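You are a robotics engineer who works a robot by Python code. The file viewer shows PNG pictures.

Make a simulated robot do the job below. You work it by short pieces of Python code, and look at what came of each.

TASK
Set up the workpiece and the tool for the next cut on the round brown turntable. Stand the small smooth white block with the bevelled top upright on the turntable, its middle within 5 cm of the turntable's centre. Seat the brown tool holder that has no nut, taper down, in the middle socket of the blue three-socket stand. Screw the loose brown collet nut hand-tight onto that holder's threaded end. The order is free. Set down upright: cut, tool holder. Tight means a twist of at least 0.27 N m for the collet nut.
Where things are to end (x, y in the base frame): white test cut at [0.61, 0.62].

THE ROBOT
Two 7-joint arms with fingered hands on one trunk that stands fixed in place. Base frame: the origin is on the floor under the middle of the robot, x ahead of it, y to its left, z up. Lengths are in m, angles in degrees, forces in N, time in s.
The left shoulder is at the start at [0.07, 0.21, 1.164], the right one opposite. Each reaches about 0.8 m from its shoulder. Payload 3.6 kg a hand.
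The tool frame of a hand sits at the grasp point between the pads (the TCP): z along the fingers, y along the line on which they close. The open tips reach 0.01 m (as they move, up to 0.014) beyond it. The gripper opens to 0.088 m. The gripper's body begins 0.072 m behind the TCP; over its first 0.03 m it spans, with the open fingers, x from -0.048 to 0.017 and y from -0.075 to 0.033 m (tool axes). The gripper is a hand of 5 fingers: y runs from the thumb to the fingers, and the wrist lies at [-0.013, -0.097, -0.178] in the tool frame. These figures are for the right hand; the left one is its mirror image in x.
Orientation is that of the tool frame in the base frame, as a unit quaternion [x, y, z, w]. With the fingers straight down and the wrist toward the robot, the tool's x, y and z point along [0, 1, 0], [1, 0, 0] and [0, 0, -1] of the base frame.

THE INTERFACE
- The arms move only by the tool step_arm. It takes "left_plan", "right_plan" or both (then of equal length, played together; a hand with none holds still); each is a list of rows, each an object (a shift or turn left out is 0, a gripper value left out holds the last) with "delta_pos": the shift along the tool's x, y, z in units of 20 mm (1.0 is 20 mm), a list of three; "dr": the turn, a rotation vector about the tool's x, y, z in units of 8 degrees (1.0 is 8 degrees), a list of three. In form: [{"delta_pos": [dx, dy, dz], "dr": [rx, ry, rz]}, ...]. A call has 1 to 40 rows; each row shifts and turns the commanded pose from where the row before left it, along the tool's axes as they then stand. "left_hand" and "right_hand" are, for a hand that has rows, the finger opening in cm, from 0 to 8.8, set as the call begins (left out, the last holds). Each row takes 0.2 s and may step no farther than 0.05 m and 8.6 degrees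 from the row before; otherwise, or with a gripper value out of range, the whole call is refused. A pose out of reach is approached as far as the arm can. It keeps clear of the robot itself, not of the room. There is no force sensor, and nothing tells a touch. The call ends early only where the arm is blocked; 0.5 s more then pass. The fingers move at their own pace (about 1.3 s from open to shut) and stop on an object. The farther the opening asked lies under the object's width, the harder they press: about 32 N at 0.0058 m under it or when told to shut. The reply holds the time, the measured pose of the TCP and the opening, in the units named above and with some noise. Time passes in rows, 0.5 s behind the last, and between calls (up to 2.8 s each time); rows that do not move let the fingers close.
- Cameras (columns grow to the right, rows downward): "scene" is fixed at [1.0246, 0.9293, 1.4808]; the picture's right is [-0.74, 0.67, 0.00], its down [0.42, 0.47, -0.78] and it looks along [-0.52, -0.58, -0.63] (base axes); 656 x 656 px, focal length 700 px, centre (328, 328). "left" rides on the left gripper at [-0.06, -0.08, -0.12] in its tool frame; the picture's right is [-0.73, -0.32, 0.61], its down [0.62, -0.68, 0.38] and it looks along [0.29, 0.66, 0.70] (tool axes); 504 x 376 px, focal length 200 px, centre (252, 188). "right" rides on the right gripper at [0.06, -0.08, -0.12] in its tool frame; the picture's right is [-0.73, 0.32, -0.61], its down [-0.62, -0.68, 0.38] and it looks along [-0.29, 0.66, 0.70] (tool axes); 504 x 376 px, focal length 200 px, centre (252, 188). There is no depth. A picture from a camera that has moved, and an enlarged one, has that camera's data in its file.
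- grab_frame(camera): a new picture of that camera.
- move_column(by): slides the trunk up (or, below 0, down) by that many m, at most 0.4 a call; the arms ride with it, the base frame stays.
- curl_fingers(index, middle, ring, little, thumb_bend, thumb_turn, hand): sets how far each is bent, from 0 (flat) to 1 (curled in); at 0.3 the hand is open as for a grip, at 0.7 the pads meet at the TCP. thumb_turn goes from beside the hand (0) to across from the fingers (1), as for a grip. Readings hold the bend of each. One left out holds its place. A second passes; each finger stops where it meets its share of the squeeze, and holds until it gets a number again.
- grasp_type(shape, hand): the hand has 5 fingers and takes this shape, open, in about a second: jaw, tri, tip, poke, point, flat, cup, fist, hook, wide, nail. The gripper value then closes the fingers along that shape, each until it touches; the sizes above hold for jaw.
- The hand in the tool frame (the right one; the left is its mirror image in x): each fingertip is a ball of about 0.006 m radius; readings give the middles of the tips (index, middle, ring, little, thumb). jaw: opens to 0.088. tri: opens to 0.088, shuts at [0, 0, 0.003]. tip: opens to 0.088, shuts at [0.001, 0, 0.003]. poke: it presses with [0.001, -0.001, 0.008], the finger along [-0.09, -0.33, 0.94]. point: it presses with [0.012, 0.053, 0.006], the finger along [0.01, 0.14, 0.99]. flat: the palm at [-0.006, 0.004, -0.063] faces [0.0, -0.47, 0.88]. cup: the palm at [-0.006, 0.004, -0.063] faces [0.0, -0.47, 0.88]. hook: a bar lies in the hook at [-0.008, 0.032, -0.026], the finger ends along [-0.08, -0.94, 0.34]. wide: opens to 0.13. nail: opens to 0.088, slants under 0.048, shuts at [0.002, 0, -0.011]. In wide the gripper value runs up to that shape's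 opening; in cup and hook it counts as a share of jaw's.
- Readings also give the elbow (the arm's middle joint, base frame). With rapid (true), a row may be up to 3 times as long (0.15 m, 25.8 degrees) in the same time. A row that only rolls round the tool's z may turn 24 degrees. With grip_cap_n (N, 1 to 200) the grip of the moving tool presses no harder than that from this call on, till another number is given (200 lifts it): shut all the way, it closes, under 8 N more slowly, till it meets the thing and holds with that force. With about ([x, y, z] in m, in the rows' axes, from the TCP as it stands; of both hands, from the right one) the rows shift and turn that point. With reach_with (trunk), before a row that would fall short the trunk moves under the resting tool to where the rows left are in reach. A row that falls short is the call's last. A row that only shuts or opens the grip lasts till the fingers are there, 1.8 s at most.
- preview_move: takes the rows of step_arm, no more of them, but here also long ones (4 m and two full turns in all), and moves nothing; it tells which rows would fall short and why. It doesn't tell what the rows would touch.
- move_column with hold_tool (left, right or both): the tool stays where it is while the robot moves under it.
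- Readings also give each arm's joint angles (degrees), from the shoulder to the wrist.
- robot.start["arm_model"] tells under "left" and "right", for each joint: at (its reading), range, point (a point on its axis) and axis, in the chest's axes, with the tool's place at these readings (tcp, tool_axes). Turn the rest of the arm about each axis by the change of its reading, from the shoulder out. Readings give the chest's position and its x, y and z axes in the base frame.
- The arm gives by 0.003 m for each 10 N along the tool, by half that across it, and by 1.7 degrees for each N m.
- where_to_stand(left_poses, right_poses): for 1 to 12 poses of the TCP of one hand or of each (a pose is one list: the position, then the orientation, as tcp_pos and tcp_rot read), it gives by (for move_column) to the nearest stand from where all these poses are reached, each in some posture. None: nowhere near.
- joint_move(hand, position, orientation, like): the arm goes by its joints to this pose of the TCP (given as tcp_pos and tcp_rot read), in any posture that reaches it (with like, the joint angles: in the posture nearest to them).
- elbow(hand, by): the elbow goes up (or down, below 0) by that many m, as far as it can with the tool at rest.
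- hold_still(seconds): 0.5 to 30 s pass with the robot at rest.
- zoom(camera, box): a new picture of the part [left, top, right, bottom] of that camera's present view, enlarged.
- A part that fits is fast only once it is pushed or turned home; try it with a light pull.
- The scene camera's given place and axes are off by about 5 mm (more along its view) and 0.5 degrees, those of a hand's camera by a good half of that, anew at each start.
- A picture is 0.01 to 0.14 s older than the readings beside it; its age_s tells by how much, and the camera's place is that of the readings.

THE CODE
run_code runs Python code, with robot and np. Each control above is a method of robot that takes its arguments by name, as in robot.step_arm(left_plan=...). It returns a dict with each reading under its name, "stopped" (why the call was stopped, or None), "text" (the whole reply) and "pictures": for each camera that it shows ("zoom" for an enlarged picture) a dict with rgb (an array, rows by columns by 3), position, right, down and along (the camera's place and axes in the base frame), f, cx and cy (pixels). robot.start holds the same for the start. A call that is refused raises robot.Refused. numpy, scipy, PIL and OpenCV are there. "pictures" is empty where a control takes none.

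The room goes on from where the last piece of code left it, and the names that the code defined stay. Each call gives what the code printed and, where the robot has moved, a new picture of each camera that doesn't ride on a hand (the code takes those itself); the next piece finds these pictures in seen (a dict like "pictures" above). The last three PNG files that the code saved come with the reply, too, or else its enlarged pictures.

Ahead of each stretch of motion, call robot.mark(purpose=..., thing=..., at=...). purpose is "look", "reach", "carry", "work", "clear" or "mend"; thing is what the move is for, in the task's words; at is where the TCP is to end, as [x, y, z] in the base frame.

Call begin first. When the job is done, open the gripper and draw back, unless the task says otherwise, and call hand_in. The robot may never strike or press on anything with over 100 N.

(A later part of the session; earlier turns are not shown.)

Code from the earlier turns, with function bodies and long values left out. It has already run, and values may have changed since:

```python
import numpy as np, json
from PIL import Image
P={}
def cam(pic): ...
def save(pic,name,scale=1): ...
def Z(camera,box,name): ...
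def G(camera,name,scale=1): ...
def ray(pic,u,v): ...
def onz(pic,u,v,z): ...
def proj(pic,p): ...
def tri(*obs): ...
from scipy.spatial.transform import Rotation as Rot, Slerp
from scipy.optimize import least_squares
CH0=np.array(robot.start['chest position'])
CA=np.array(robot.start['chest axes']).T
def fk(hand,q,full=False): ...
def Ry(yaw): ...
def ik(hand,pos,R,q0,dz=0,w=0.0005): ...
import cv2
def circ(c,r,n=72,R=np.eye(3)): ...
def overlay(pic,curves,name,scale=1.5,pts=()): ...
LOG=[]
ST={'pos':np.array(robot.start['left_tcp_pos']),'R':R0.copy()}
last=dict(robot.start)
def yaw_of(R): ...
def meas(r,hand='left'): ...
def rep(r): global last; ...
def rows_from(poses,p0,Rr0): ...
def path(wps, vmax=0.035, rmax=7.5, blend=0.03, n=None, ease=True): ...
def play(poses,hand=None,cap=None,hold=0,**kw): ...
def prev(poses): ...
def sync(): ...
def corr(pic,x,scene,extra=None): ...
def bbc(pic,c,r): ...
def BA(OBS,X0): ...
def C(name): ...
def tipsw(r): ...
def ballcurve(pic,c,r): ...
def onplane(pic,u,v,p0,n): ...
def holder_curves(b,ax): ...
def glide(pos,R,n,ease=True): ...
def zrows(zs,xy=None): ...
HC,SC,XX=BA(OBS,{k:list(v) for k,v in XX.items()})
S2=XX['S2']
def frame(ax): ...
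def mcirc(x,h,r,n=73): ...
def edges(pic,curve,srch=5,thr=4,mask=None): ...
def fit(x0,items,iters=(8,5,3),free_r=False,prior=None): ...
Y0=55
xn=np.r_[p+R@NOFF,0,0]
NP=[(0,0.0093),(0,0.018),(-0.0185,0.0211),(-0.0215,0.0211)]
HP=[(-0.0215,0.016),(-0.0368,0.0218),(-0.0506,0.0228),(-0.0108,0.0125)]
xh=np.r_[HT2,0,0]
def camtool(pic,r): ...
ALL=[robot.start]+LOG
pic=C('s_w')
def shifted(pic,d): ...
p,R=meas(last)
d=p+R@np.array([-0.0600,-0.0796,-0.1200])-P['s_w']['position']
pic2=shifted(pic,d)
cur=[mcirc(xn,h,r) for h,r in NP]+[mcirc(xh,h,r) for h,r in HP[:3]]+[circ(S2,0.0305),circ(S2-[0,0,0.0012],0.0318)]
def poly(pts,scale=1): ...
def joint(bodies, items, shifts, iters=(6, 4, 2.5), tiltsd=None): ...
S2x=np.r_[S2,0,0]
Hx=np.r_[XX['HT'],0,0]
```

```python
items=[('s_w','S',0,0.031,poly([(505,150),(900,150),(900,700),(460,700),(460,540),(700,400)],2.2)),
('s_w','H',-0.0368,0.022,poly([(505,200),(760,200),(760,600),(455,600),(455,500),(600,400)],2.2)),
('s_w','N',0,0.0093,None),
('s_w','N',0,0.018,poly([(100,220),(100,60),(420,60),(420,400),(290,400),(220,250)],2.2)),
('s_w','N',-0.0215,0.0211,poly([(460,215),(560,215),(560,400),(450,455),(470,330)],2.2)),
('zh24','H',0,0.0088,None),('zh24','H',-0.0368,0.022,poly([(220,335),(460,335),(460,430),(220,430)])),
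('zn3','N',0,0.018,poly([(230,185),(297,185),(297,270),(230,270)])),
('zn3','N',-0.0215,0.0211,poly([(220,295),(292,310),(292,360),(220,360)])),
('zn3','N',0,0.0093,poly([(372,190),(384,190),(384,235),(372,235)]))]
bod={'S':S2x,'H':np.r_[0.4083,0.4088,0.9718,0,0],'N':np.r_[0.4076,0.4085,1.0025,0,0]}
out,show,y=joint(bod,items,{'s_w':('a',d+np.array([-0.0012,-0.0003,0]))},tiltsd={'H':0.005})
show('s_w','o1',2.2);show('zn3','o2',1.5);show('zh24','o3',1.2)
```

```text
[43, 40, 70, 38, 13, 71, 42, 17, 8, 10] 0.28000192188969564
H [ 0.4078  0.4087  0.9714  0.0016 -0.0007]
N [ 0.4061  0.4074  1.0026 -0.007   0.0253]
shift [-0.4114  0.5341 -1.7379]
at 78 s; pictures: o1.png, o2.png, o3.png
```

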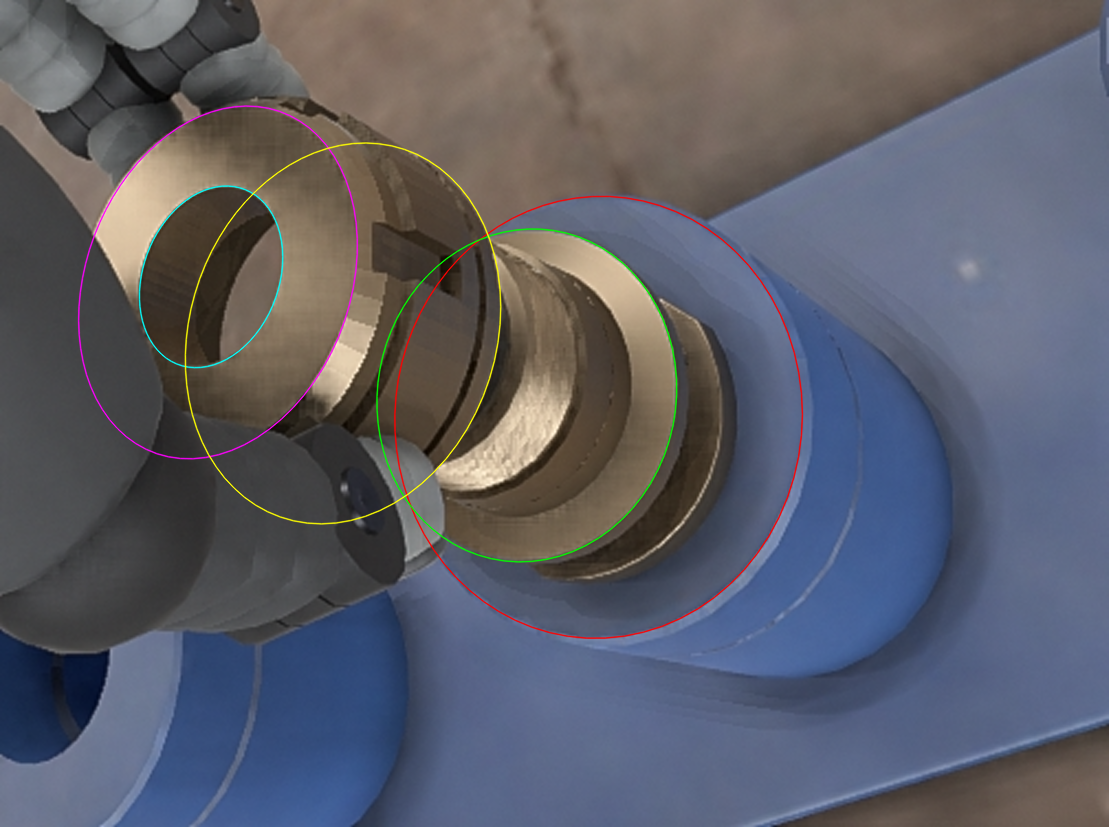

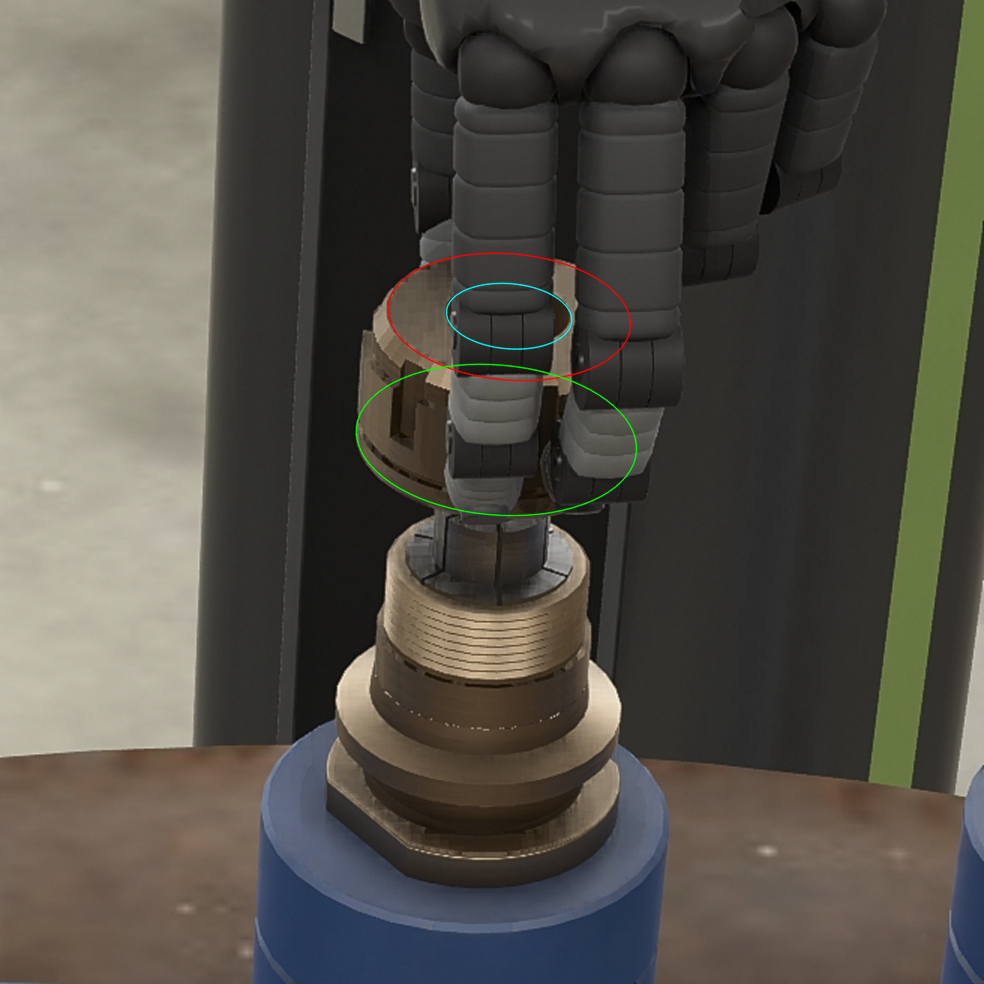

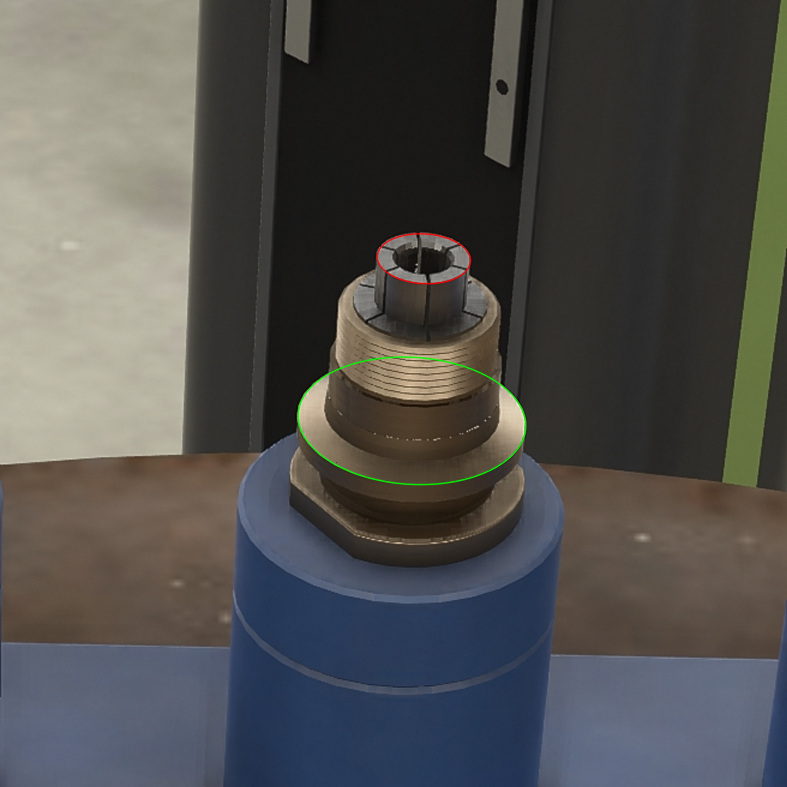

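```python
Hx=out['H'].copy();Nx=out['N'].copy()
NOFF=np.array([-0.0005,-0.0022,-0.0075])
TILT=ST['R'].T@Rot.from_rotvec(np.array([0.022,0.006,0])).as_matrix()@ST['R']   # correction in the tool frame
def pose_nut(c,yaw,off=None):
    R=Ry(yaw)@TILT; off=NOFF if off is None else off
    return (np.array(c)-R@off,R)
cN=ST['pos']+ST['R']@NOFF     # nut top in the command frame
DV=cN-Nx[:3]; print('cmd - vision',DV)
AX=Hx[:2]+DV[:2]
def ncmd(zv,yaw,off=None): return pose_nut([AX[0],AX[1],zv+DV[2]],yaw,off)
p1,R1=ncmd(0.999,Y0)
pp=glide(p1,R1,2,False)+[ncmd(z,Y0) for z in (0.994,0.989,0.9855,0.984)]
r=play(pp,hold=1);print(r['left_fingertips'])
Z('left',[222,185,374,298],'t_w');save(P['t_w'],'t_w.png',2.2)
Z('scene',[352,195,462,305],'zn4');save(P['zn4'],'zn4.png',1.5)
```

```text
cmd - vision [ 0.0037  0.0015 -0.0001]
t 79.7 stop None pos [0.411  0.4115 0.9764] err mm [-1.3 -1.  -0. ] yaw 54.83 roterr [-0.07  0.   -0.17] w 0.0321
   q [100.4, 80.2, -129.5, 124.9, 36.3, -78.6, 114.2] chest [0.0034, 0.0015, 1.2894] bend [0.56, 0.57, 1.0, 1.0, 0.55, 1.0]
[[-0.0073, 0.0211, 0.0031], [0.0076, 0.0202, 0.0026], [0.0209, -0.0035, -0.0542], [0.0314, -0.0038, -0.0586], [-0.0002, -0.0257, 0.0033]]
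at 80 s; pictures: scene, t_w.png, zn4.png
```

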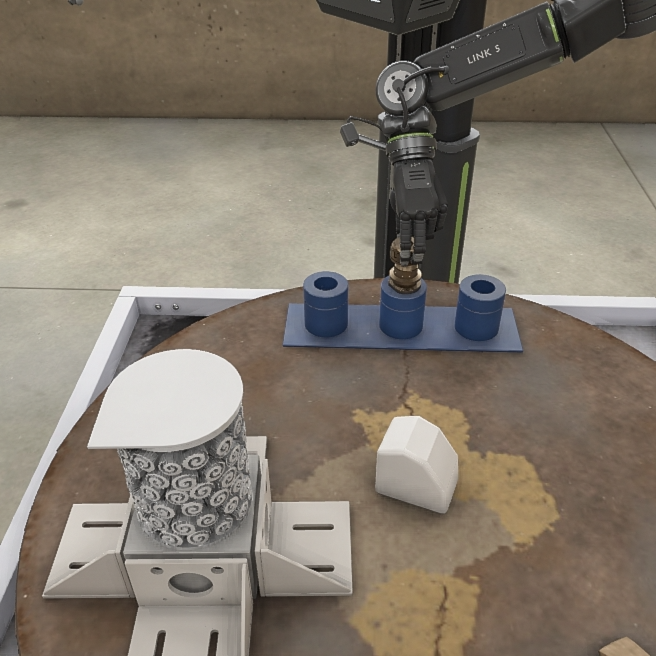

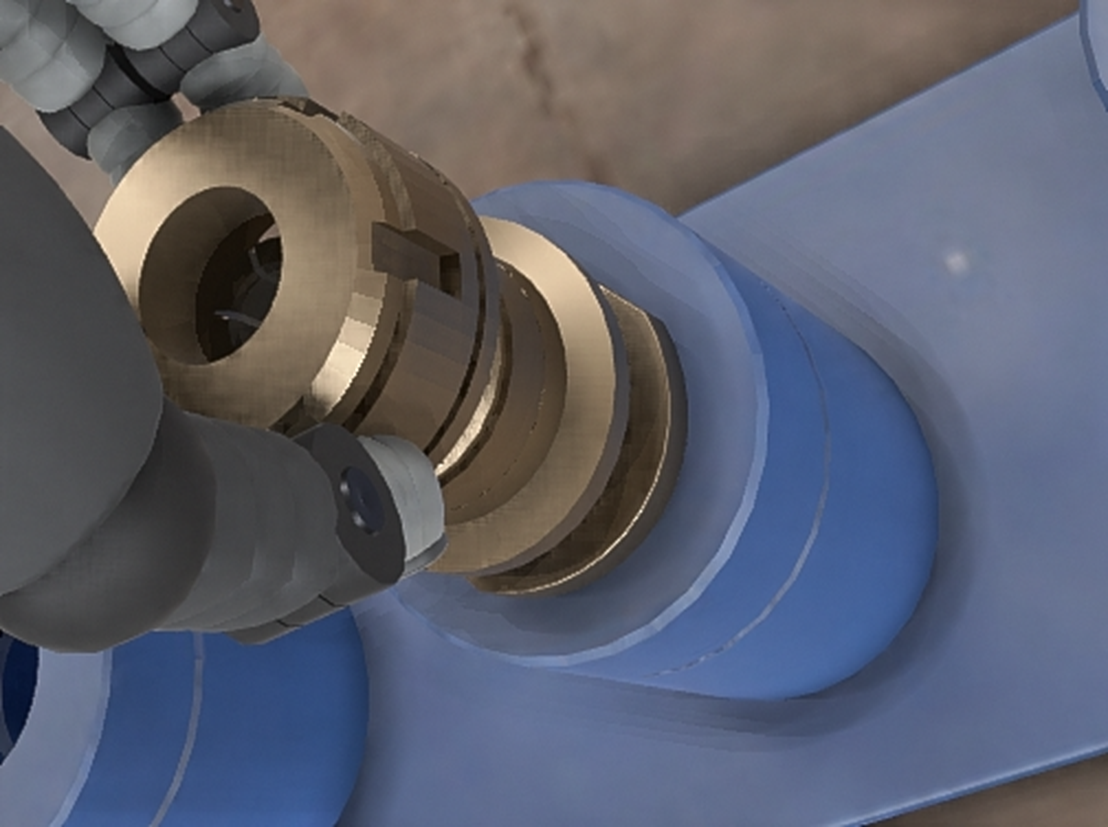

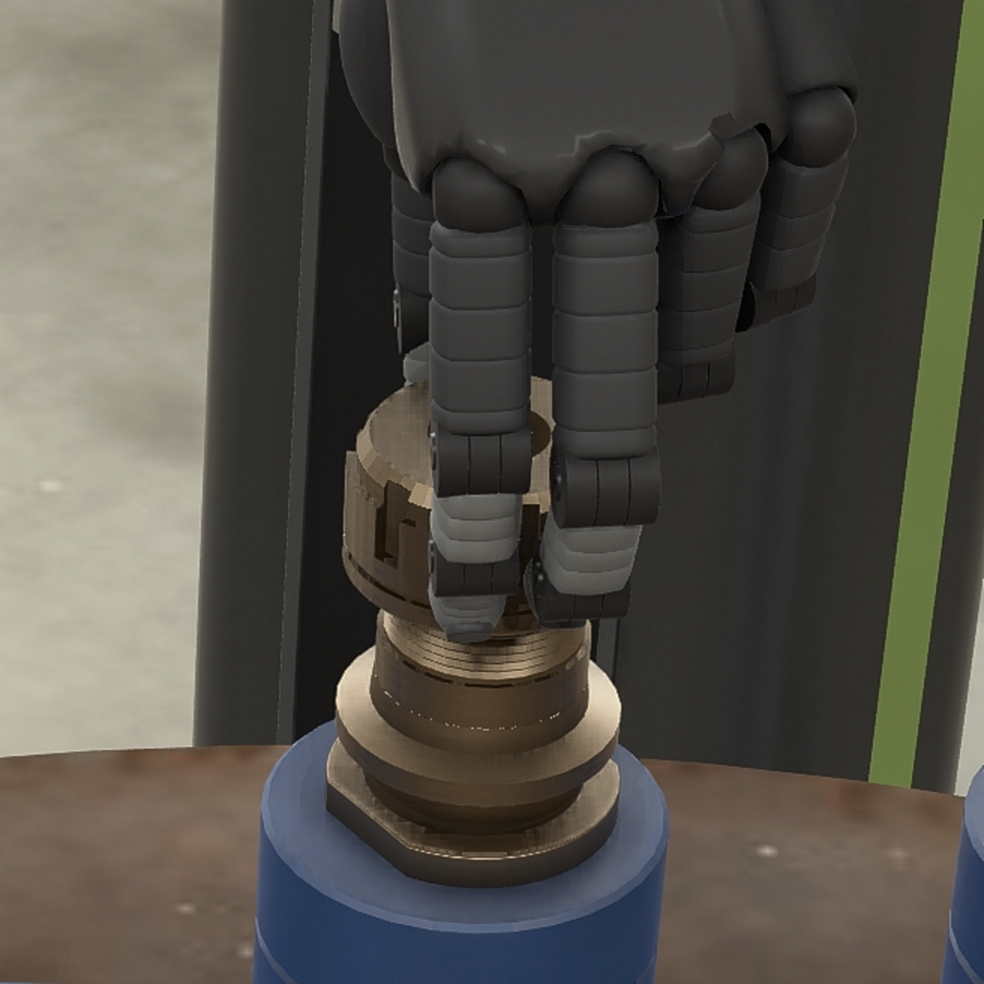

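```python
p,R=meas(last)
d2=p+R@np.array([-0.0600,-0.0796,-0.1200])-P['t_w']['position']+np.array([-0.0016,0.0002,-0.0012]);print(d2)
items=[('t_w','S',0,0.031,poly([(490,150),(900,150),(900,700),(420,700),(420,590),(700,400)],2.2)),
('t_w','H',-0.0368,0.022,poly([(495,190),(760,190),(760,600),(450,600),(450,520),(580,400)],2.2)),
('t_w','N',0,0.0093,None),
('t_w','N',0,0.018,poly([(100,220),(100,60),(420,60),(420,400),(290,400),(220,250)],2.2)),
('t_w','N',-0.0215,0.0211,poly([(460,215),(560,215),(560,400),(450,455),(470,330)],2.2)),
('zh24','H',0,0.0088,None),('zh24','H',-0.0368,0.022,poly([(220,335),(460,335),(460,430),(220,430)])),
('zn4','N',0,0.018,poly([(220,255),(283,255),(283,340),(220,340)])),
('zn4','N',-0.0215,0.0211,poly([(215,370),(283,385),(283,430),(215,430)])),
('zn4','N',0,0.0093,poly([(356,265),(369,265),(369,315),(356,315)]))]
bod={'S':S2x,'H':Hx,'N':np.r_[Hx[:2],0.984,0,0]}
out,show,y=joint(bod,items,{'t_w':('a',d2)},iters=(8,6,4,2.5),tiltsd={'H':0.005})
show('t_w','o1',2.2);show('zn4','o2',1.5)
```

```text
[-0.0024  0.0007 -0.0008]
[40, 31, 71, 35, 14, 71, 42, 20, 6, 17] 0.2828763641507204
H [ 0.4078  0.4087  0.9714  0.0022 -0.0006]
N [0.4092 0.4081 0.9837 0.0031 0.003 ]
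shift [1.3601 0.5242 0.6434]
at 80 s; pictures: o1.png, o2.png
```

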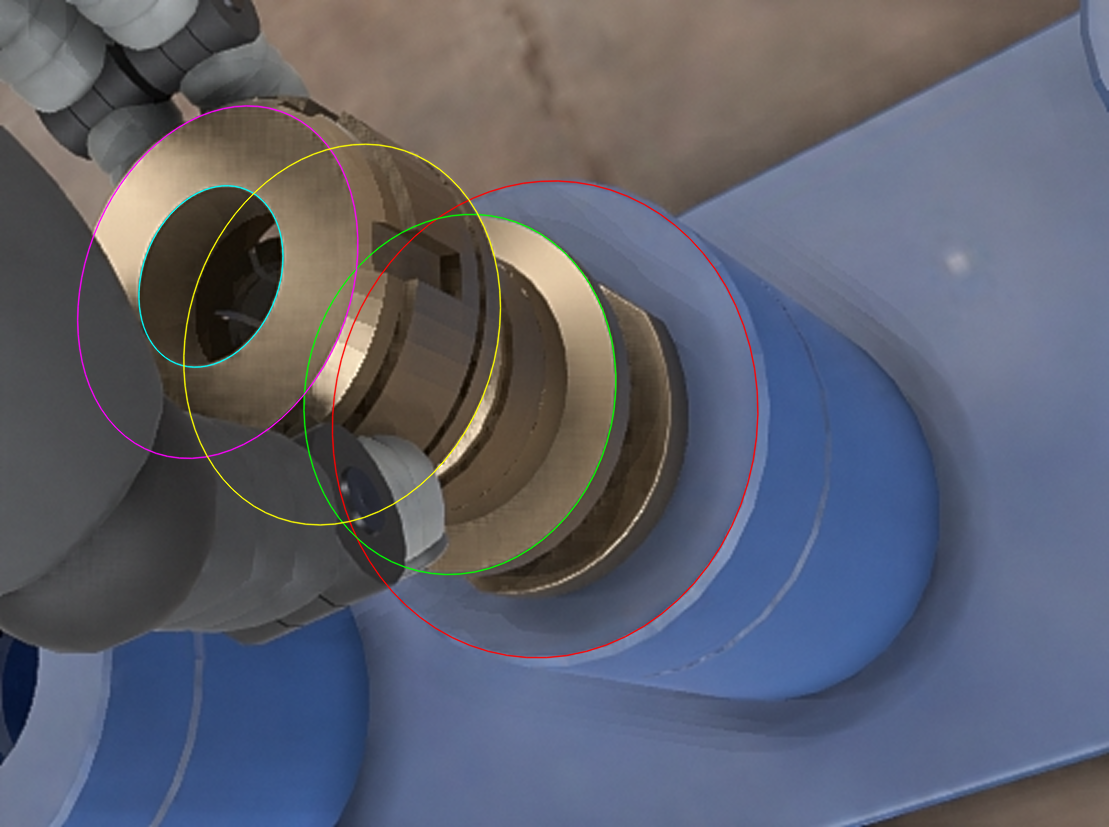

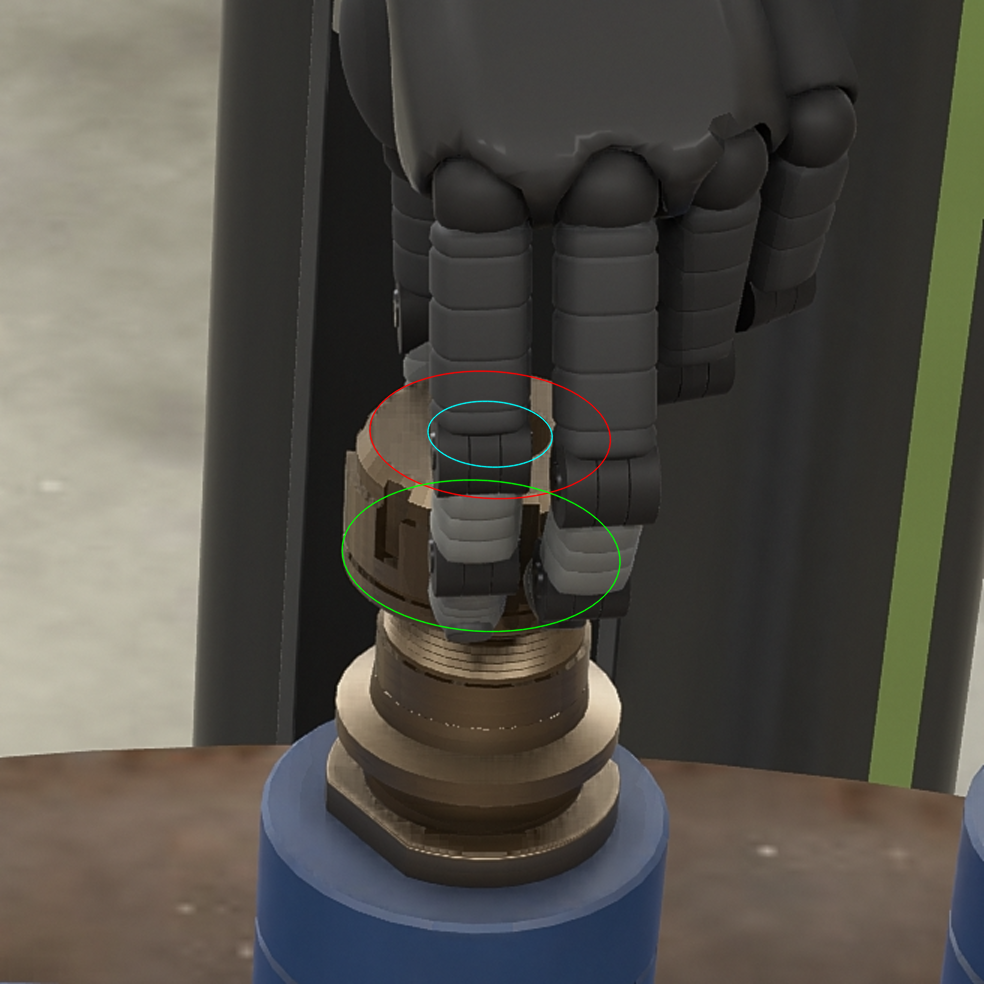

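```python
AX=AX+np.array([-0.0012,0.0005])
robot.mark(purpose='work',thing='collet nut',at=[0.4097,0.4105,0.968])
r=play([ncmd(z,Y0) for z in (0.984,0.9825,0.9805,0.9785,0.977)],hold=1);print(r['left_fingertips'])
def nutfit(hn,sn,z0,extra_scene=None):
    p,R=meas(last)
    d2=p+R@np.array([-0.0600,-0.0796,-0.1200])-P[hn]['position']+np.array([-0.0008,0.0004,-0.001])
    return d2
Z('left',[222,185,374,298],'u_w');save(P['u_w'],'u_w.png',2.2)
Z('scene',[352,195,462,305],'zn5');save(P['zn5'],'zn5.png',1.5)
```

```text
t 81.1 stop None pos [0.4096 0.411  0.9694] err mm [-1.5 -2.  -0. ] yaw 54.83 roterr [-0.07  0.   -0.17] w 0.0321
   q [99.2, 79.8, -129.8, 124.6, 35.3, -77.9, 115.4] chest [0.0036, 0.0015, 1.2894] bend [0.56, 0.57, 1.0, 1.0, 0.55, 1.0]
[[-0.0073, 0.0211, 0.0031], [0.0076, 0.0202, 0.0026], [0.0209, -0.0035, -0.0542], [0.0314, -0.0038, -0.0586], [-0.0012, -0.0261, 0.0029]]
at 81 s; pictures: scene, u_w.png, zn5.png
```

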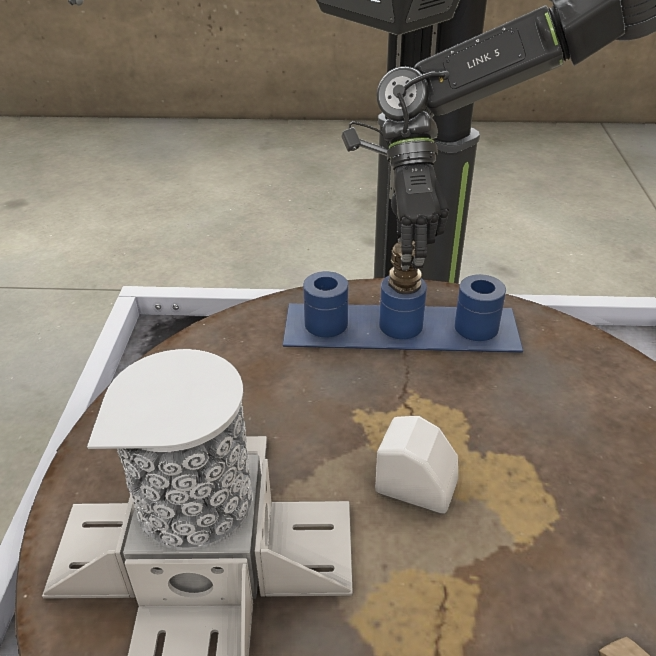

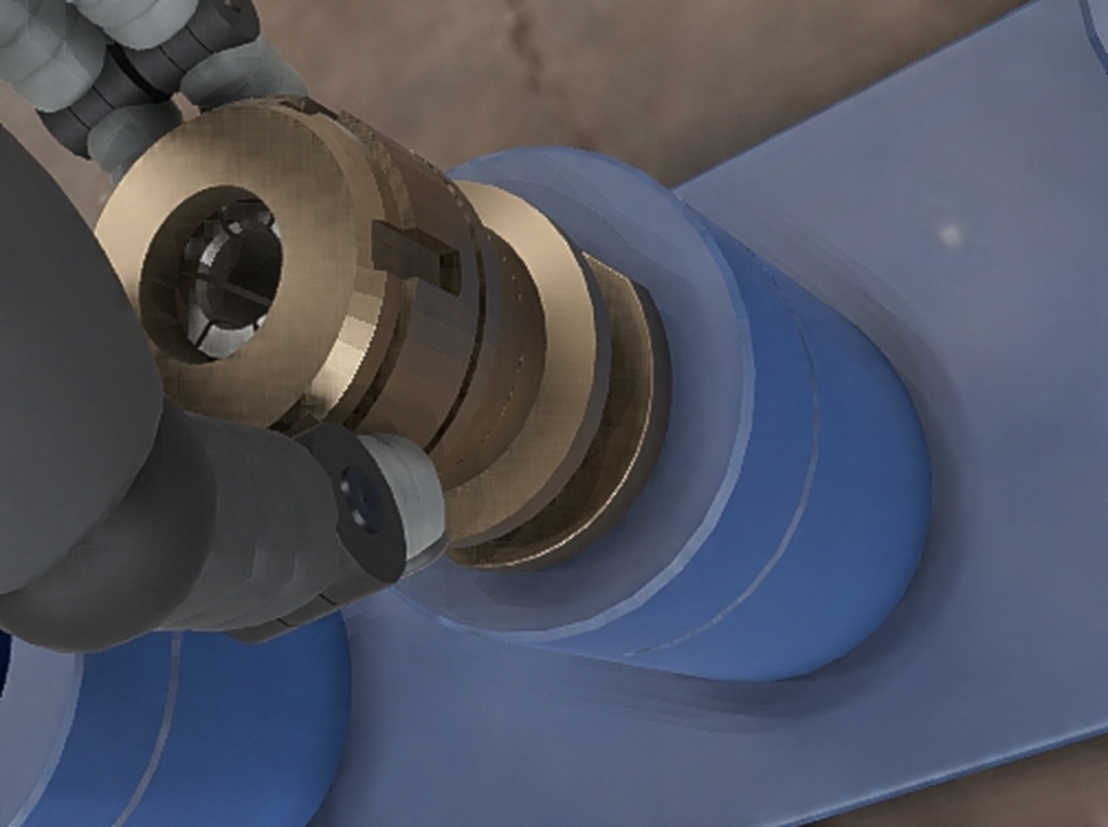

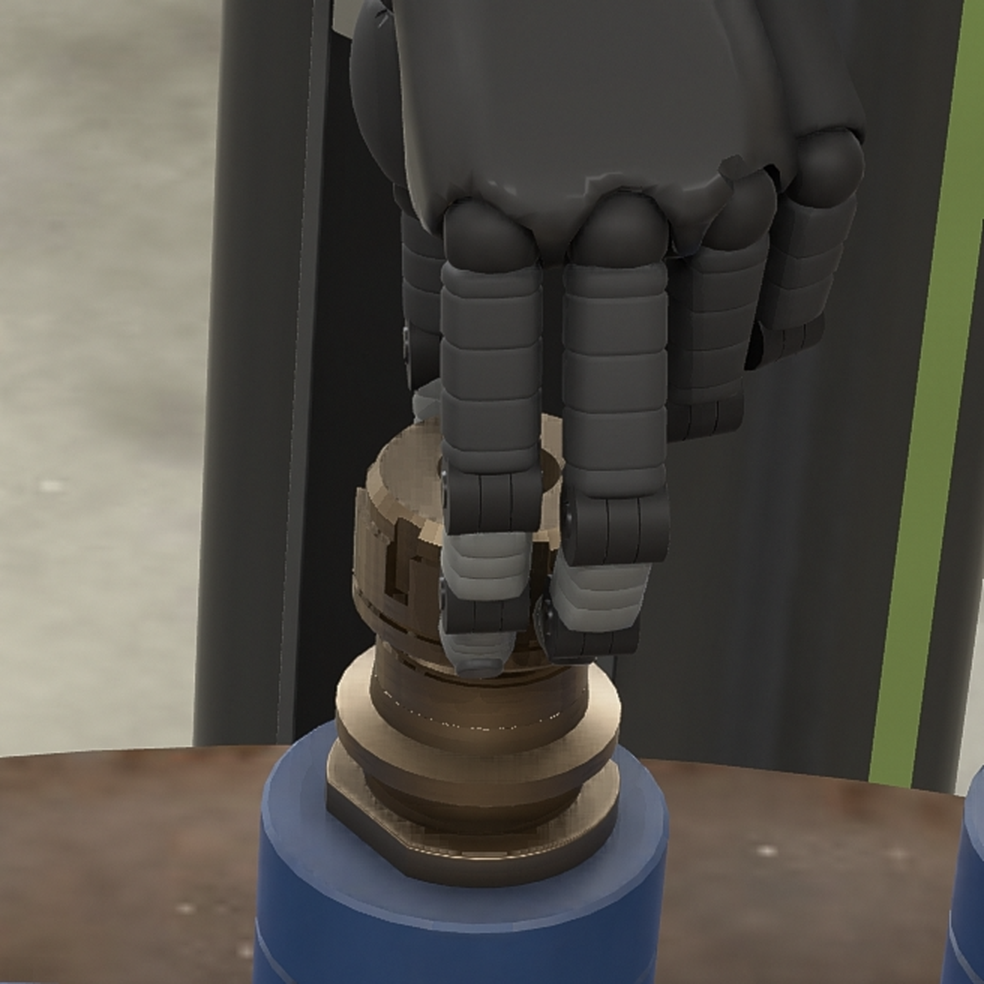

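```python
r=play([ncmd(z,Y0) for z in (0.975,0.973,0.9715)],hold=1);print(r['left_fingertips'])
Z('left',[222,185,374,298],'v_w');save(P['v_w'],'v_w.png',2.2)
Z('scene',[352,195,462,305],'zn6')
Image.fromarray(np.hstack([P[n]['rgb'][200:620,190:470] for n in('zn4','zn5','zn6')])).resize((1260,630),Image.LANCZOS).save('o1.png')
```

```text
t 81.9 stop None pos [0.4102 0.4114 0.9662] err mm [-0.9 -1.6  2.3] yaw 54.83 roterr [-0.1  -0.11 -0.17] w 0.0319
   q [98.6, 79.6, -129.9, 124.0, 35.0, -77.2, 115.6] chest [0.0035, 0.0005, 1.2893] bend [0.56, 0.57, 1.0, 1.0, 0.55, 1.0]
[[-0.0073, 0.0211, 0.0031], [0.0076, 0.0202, 0.0026], [0.0209, -0.0035, -0.0542], [0.0314, -0.0038, -0.0586], [-0.0012, -0.0261, 0.0029]]
at 82 s; pictures: scene, v_w.png, zn6.png, o1.png
```

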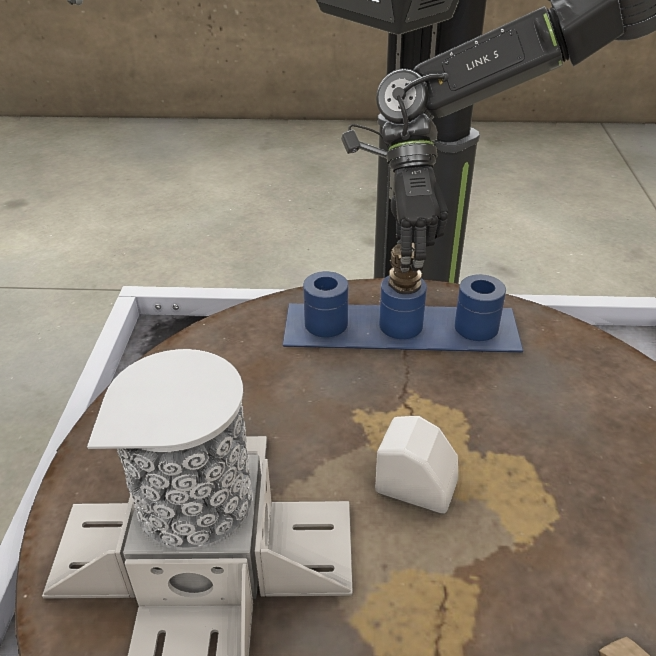

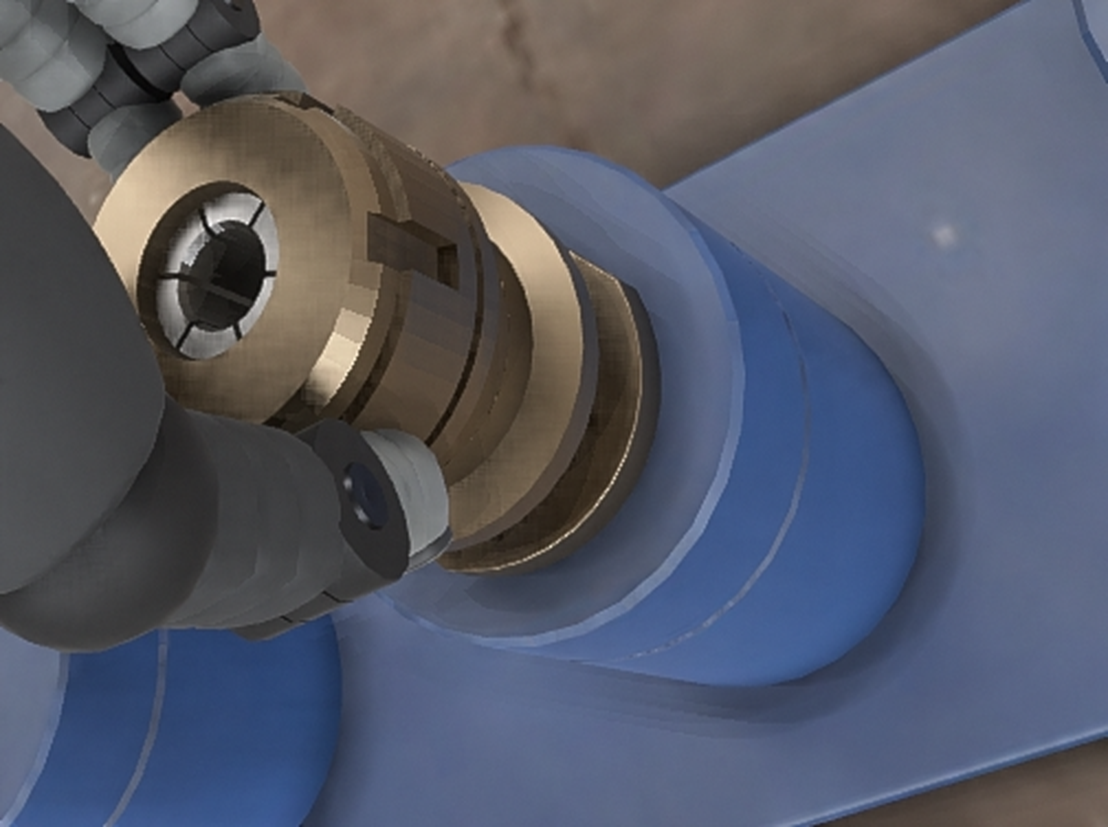

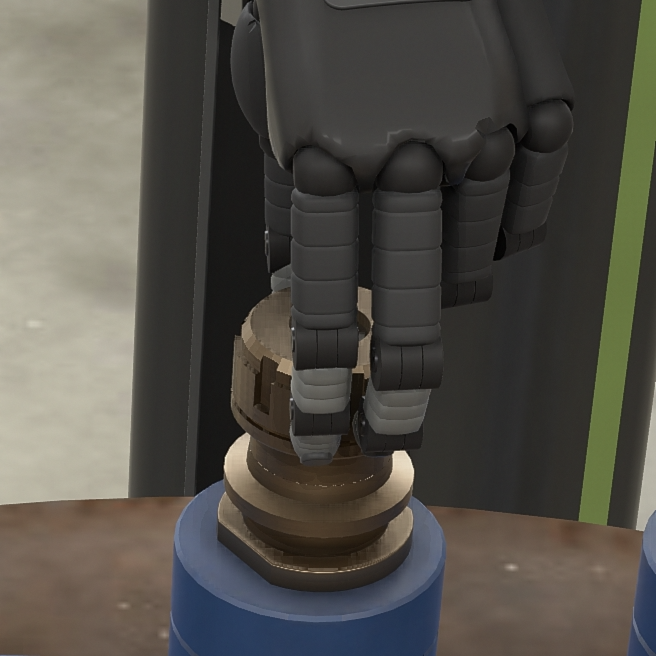

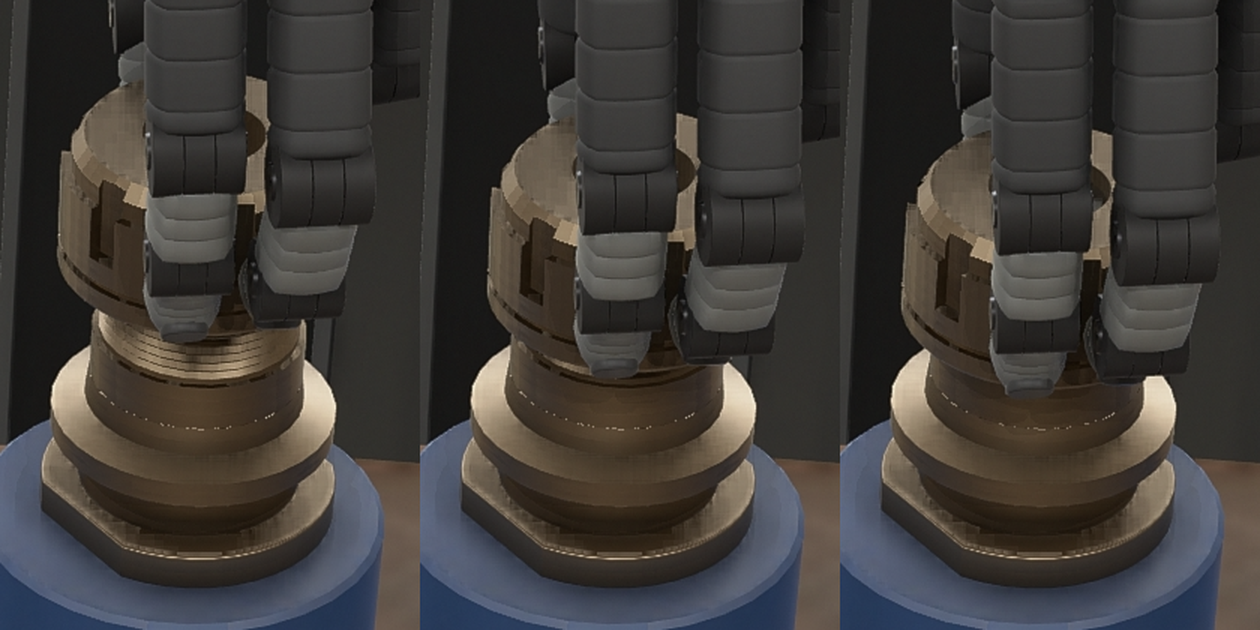

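```python
def eased(a,b,step):
    n=int(np.ceil(abs(b-a)/step))+2
    k=np.arange(n);w=np.minimum(1,np.minimum((k+1)/2.5,(n-k)/3));return a+(b-a)*np.cumsum(w)/w.sum()
ys=eased(Y0,-100,8.0)
pp=[ncmd(0.9712-0.0015*(Y0-y)/360,y) for y in ys]
print(len(pp),np.abs(np.diff(ys)).max());prev(pp)
r=play(pp);print(r['left_fingertips']);print([l for l in r['text'].split('\n') if 'allow' in l])
Z('left',[222,185,374,298],'w_w');save(P['w_w'],'w_w.png',2.2)
Z('scene',[352,195,462,305],'zn7');save(P['zn7'],'zn7.png',1.5)
```

```text
22 7.6732673267326845
every row is in reach
left fingertips at the last pose, as now bent (base frame): [[0.399, 0.388, 0.96], [0.413, 0.387, 0.961], [0.43, 0.409, 1.019], [0.44, 0.408, 1.023], [0.413, 0.434, 0.96]]
t 86.7 stop None pos [0.4099 0.4089 0.9647] err mm [-0.6  0.6  1.7] yaw -99.77 roterr [-0.23  0.03  0.24] w 0.0317
   q [86.5, 76.2, -113.0, 82.5, 133.3, -71.0, -110.5] chest [0.003, 0.0013, 1.2895] bend [0.57, 0.57, 1.0, 1.0, 0.55, 1.0]
[[-0.0065, 0.0201, 0.0028], [0.0076, 0.0202, 0.0026], [0.0209, -0.0035, -0.0542], [0.0314, -0.0038, -0.0586], [-0.0001, -0.026, 0.003]]
["left joints allow a turn about the tool's z of: [40.0, -70.0]"]
at 87 s; pictures: scene, w_w.png, zn7.png
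```

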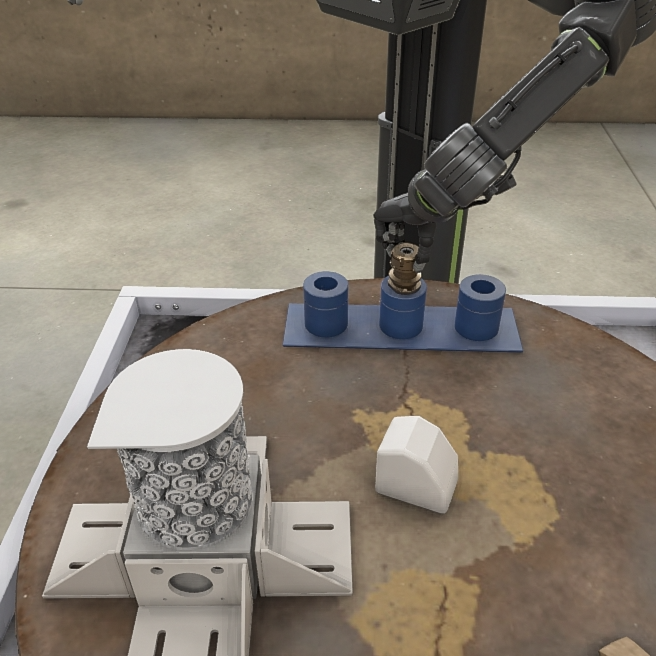

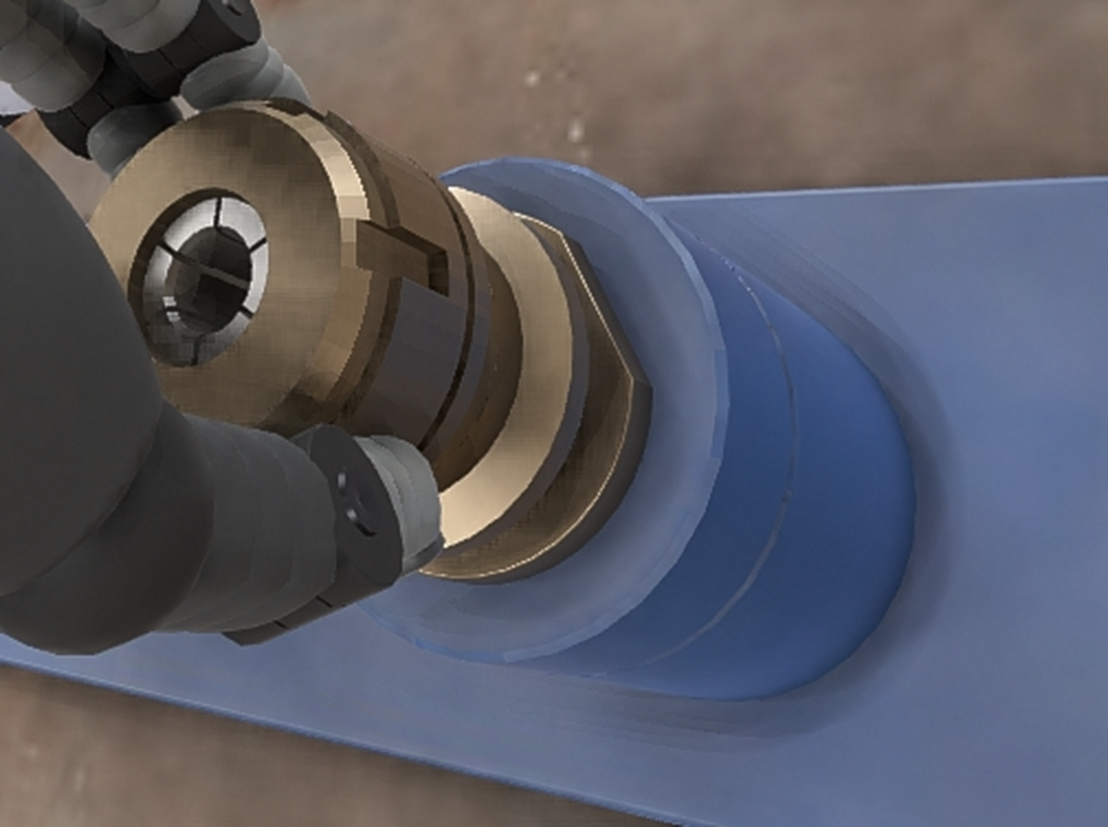

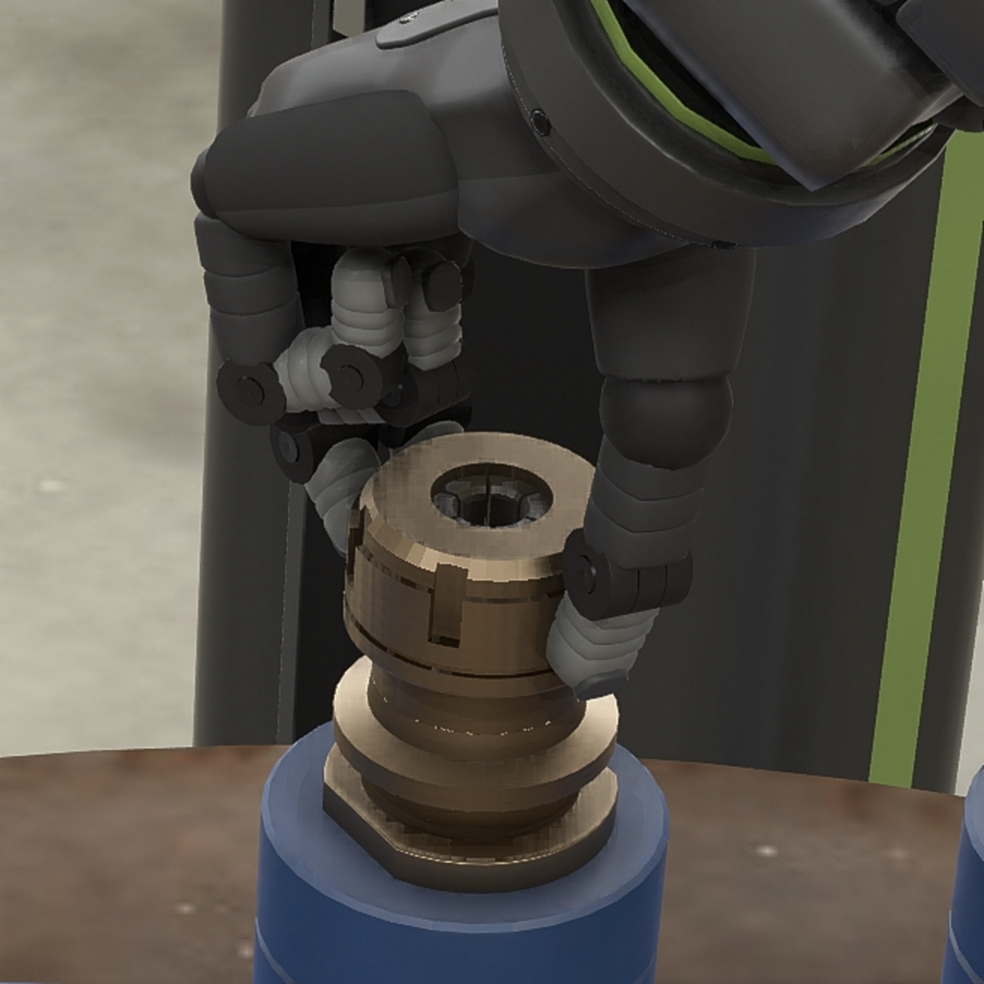

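```python
def depth(sn,d0=0.002,mask_top=None,fn=None,xy0=(0.4082,0.4084)):
    pic=C(sn);y=np.array([xy0[0],xy0[1],d0])
    def cs(y): 
        x=np.r_[y[:2],0.9714,0,0]
        return [mcirc(x,-0.0368,0.022),mcirc(x,y[2],0.0093),mcirc(x,y[2],0.018)]
    c0=proj(pic,np.r_[xy0,0.9346])
    masks=[lambda u,v:v>c0[1]+3,mask_top,mask_top]
    for s in (6,4,2.5):
        E=[edges(pic,c,s,thr=2,mask=m) for c,m in zip(cs(y),masks)]
        def f(y):
            res=[]
            for c,e in zip(cs(y),E):
                uv=proj(pic,c);res+=[(uv[i]-q)@n for i,q,n in e]
            return np.array(res)
        so=least_squares(f,y,loss='soft_l1',f_scale=0.5,x_scale=0.001);y=so.x
    print(sn,'axis',y[:2],'nut top over collet top mm',round(y[2]*1000,2),[len(e) for e in E],round(np.median(np.abs(so.fun)),2))
    if fn: overlay(pic,cs(y),fn,1.5)
    return y
depth('zn7',0.002,lambda u,v:u<375,'o1')
depth('zn6',0.0026,lambda u,v:u<288 or 360<u<370,'o2')
```

```text
zn7 axis [0.4093 0.4095] nut top over collet top mm 2.11 [33, 69, 49] 0.22
zn6 axis [0.408  0.4088] nut top over collet top mm 2.78 [32, 13, 26] 0.23
at 87 s; pictures: o1.png, o2.png
```

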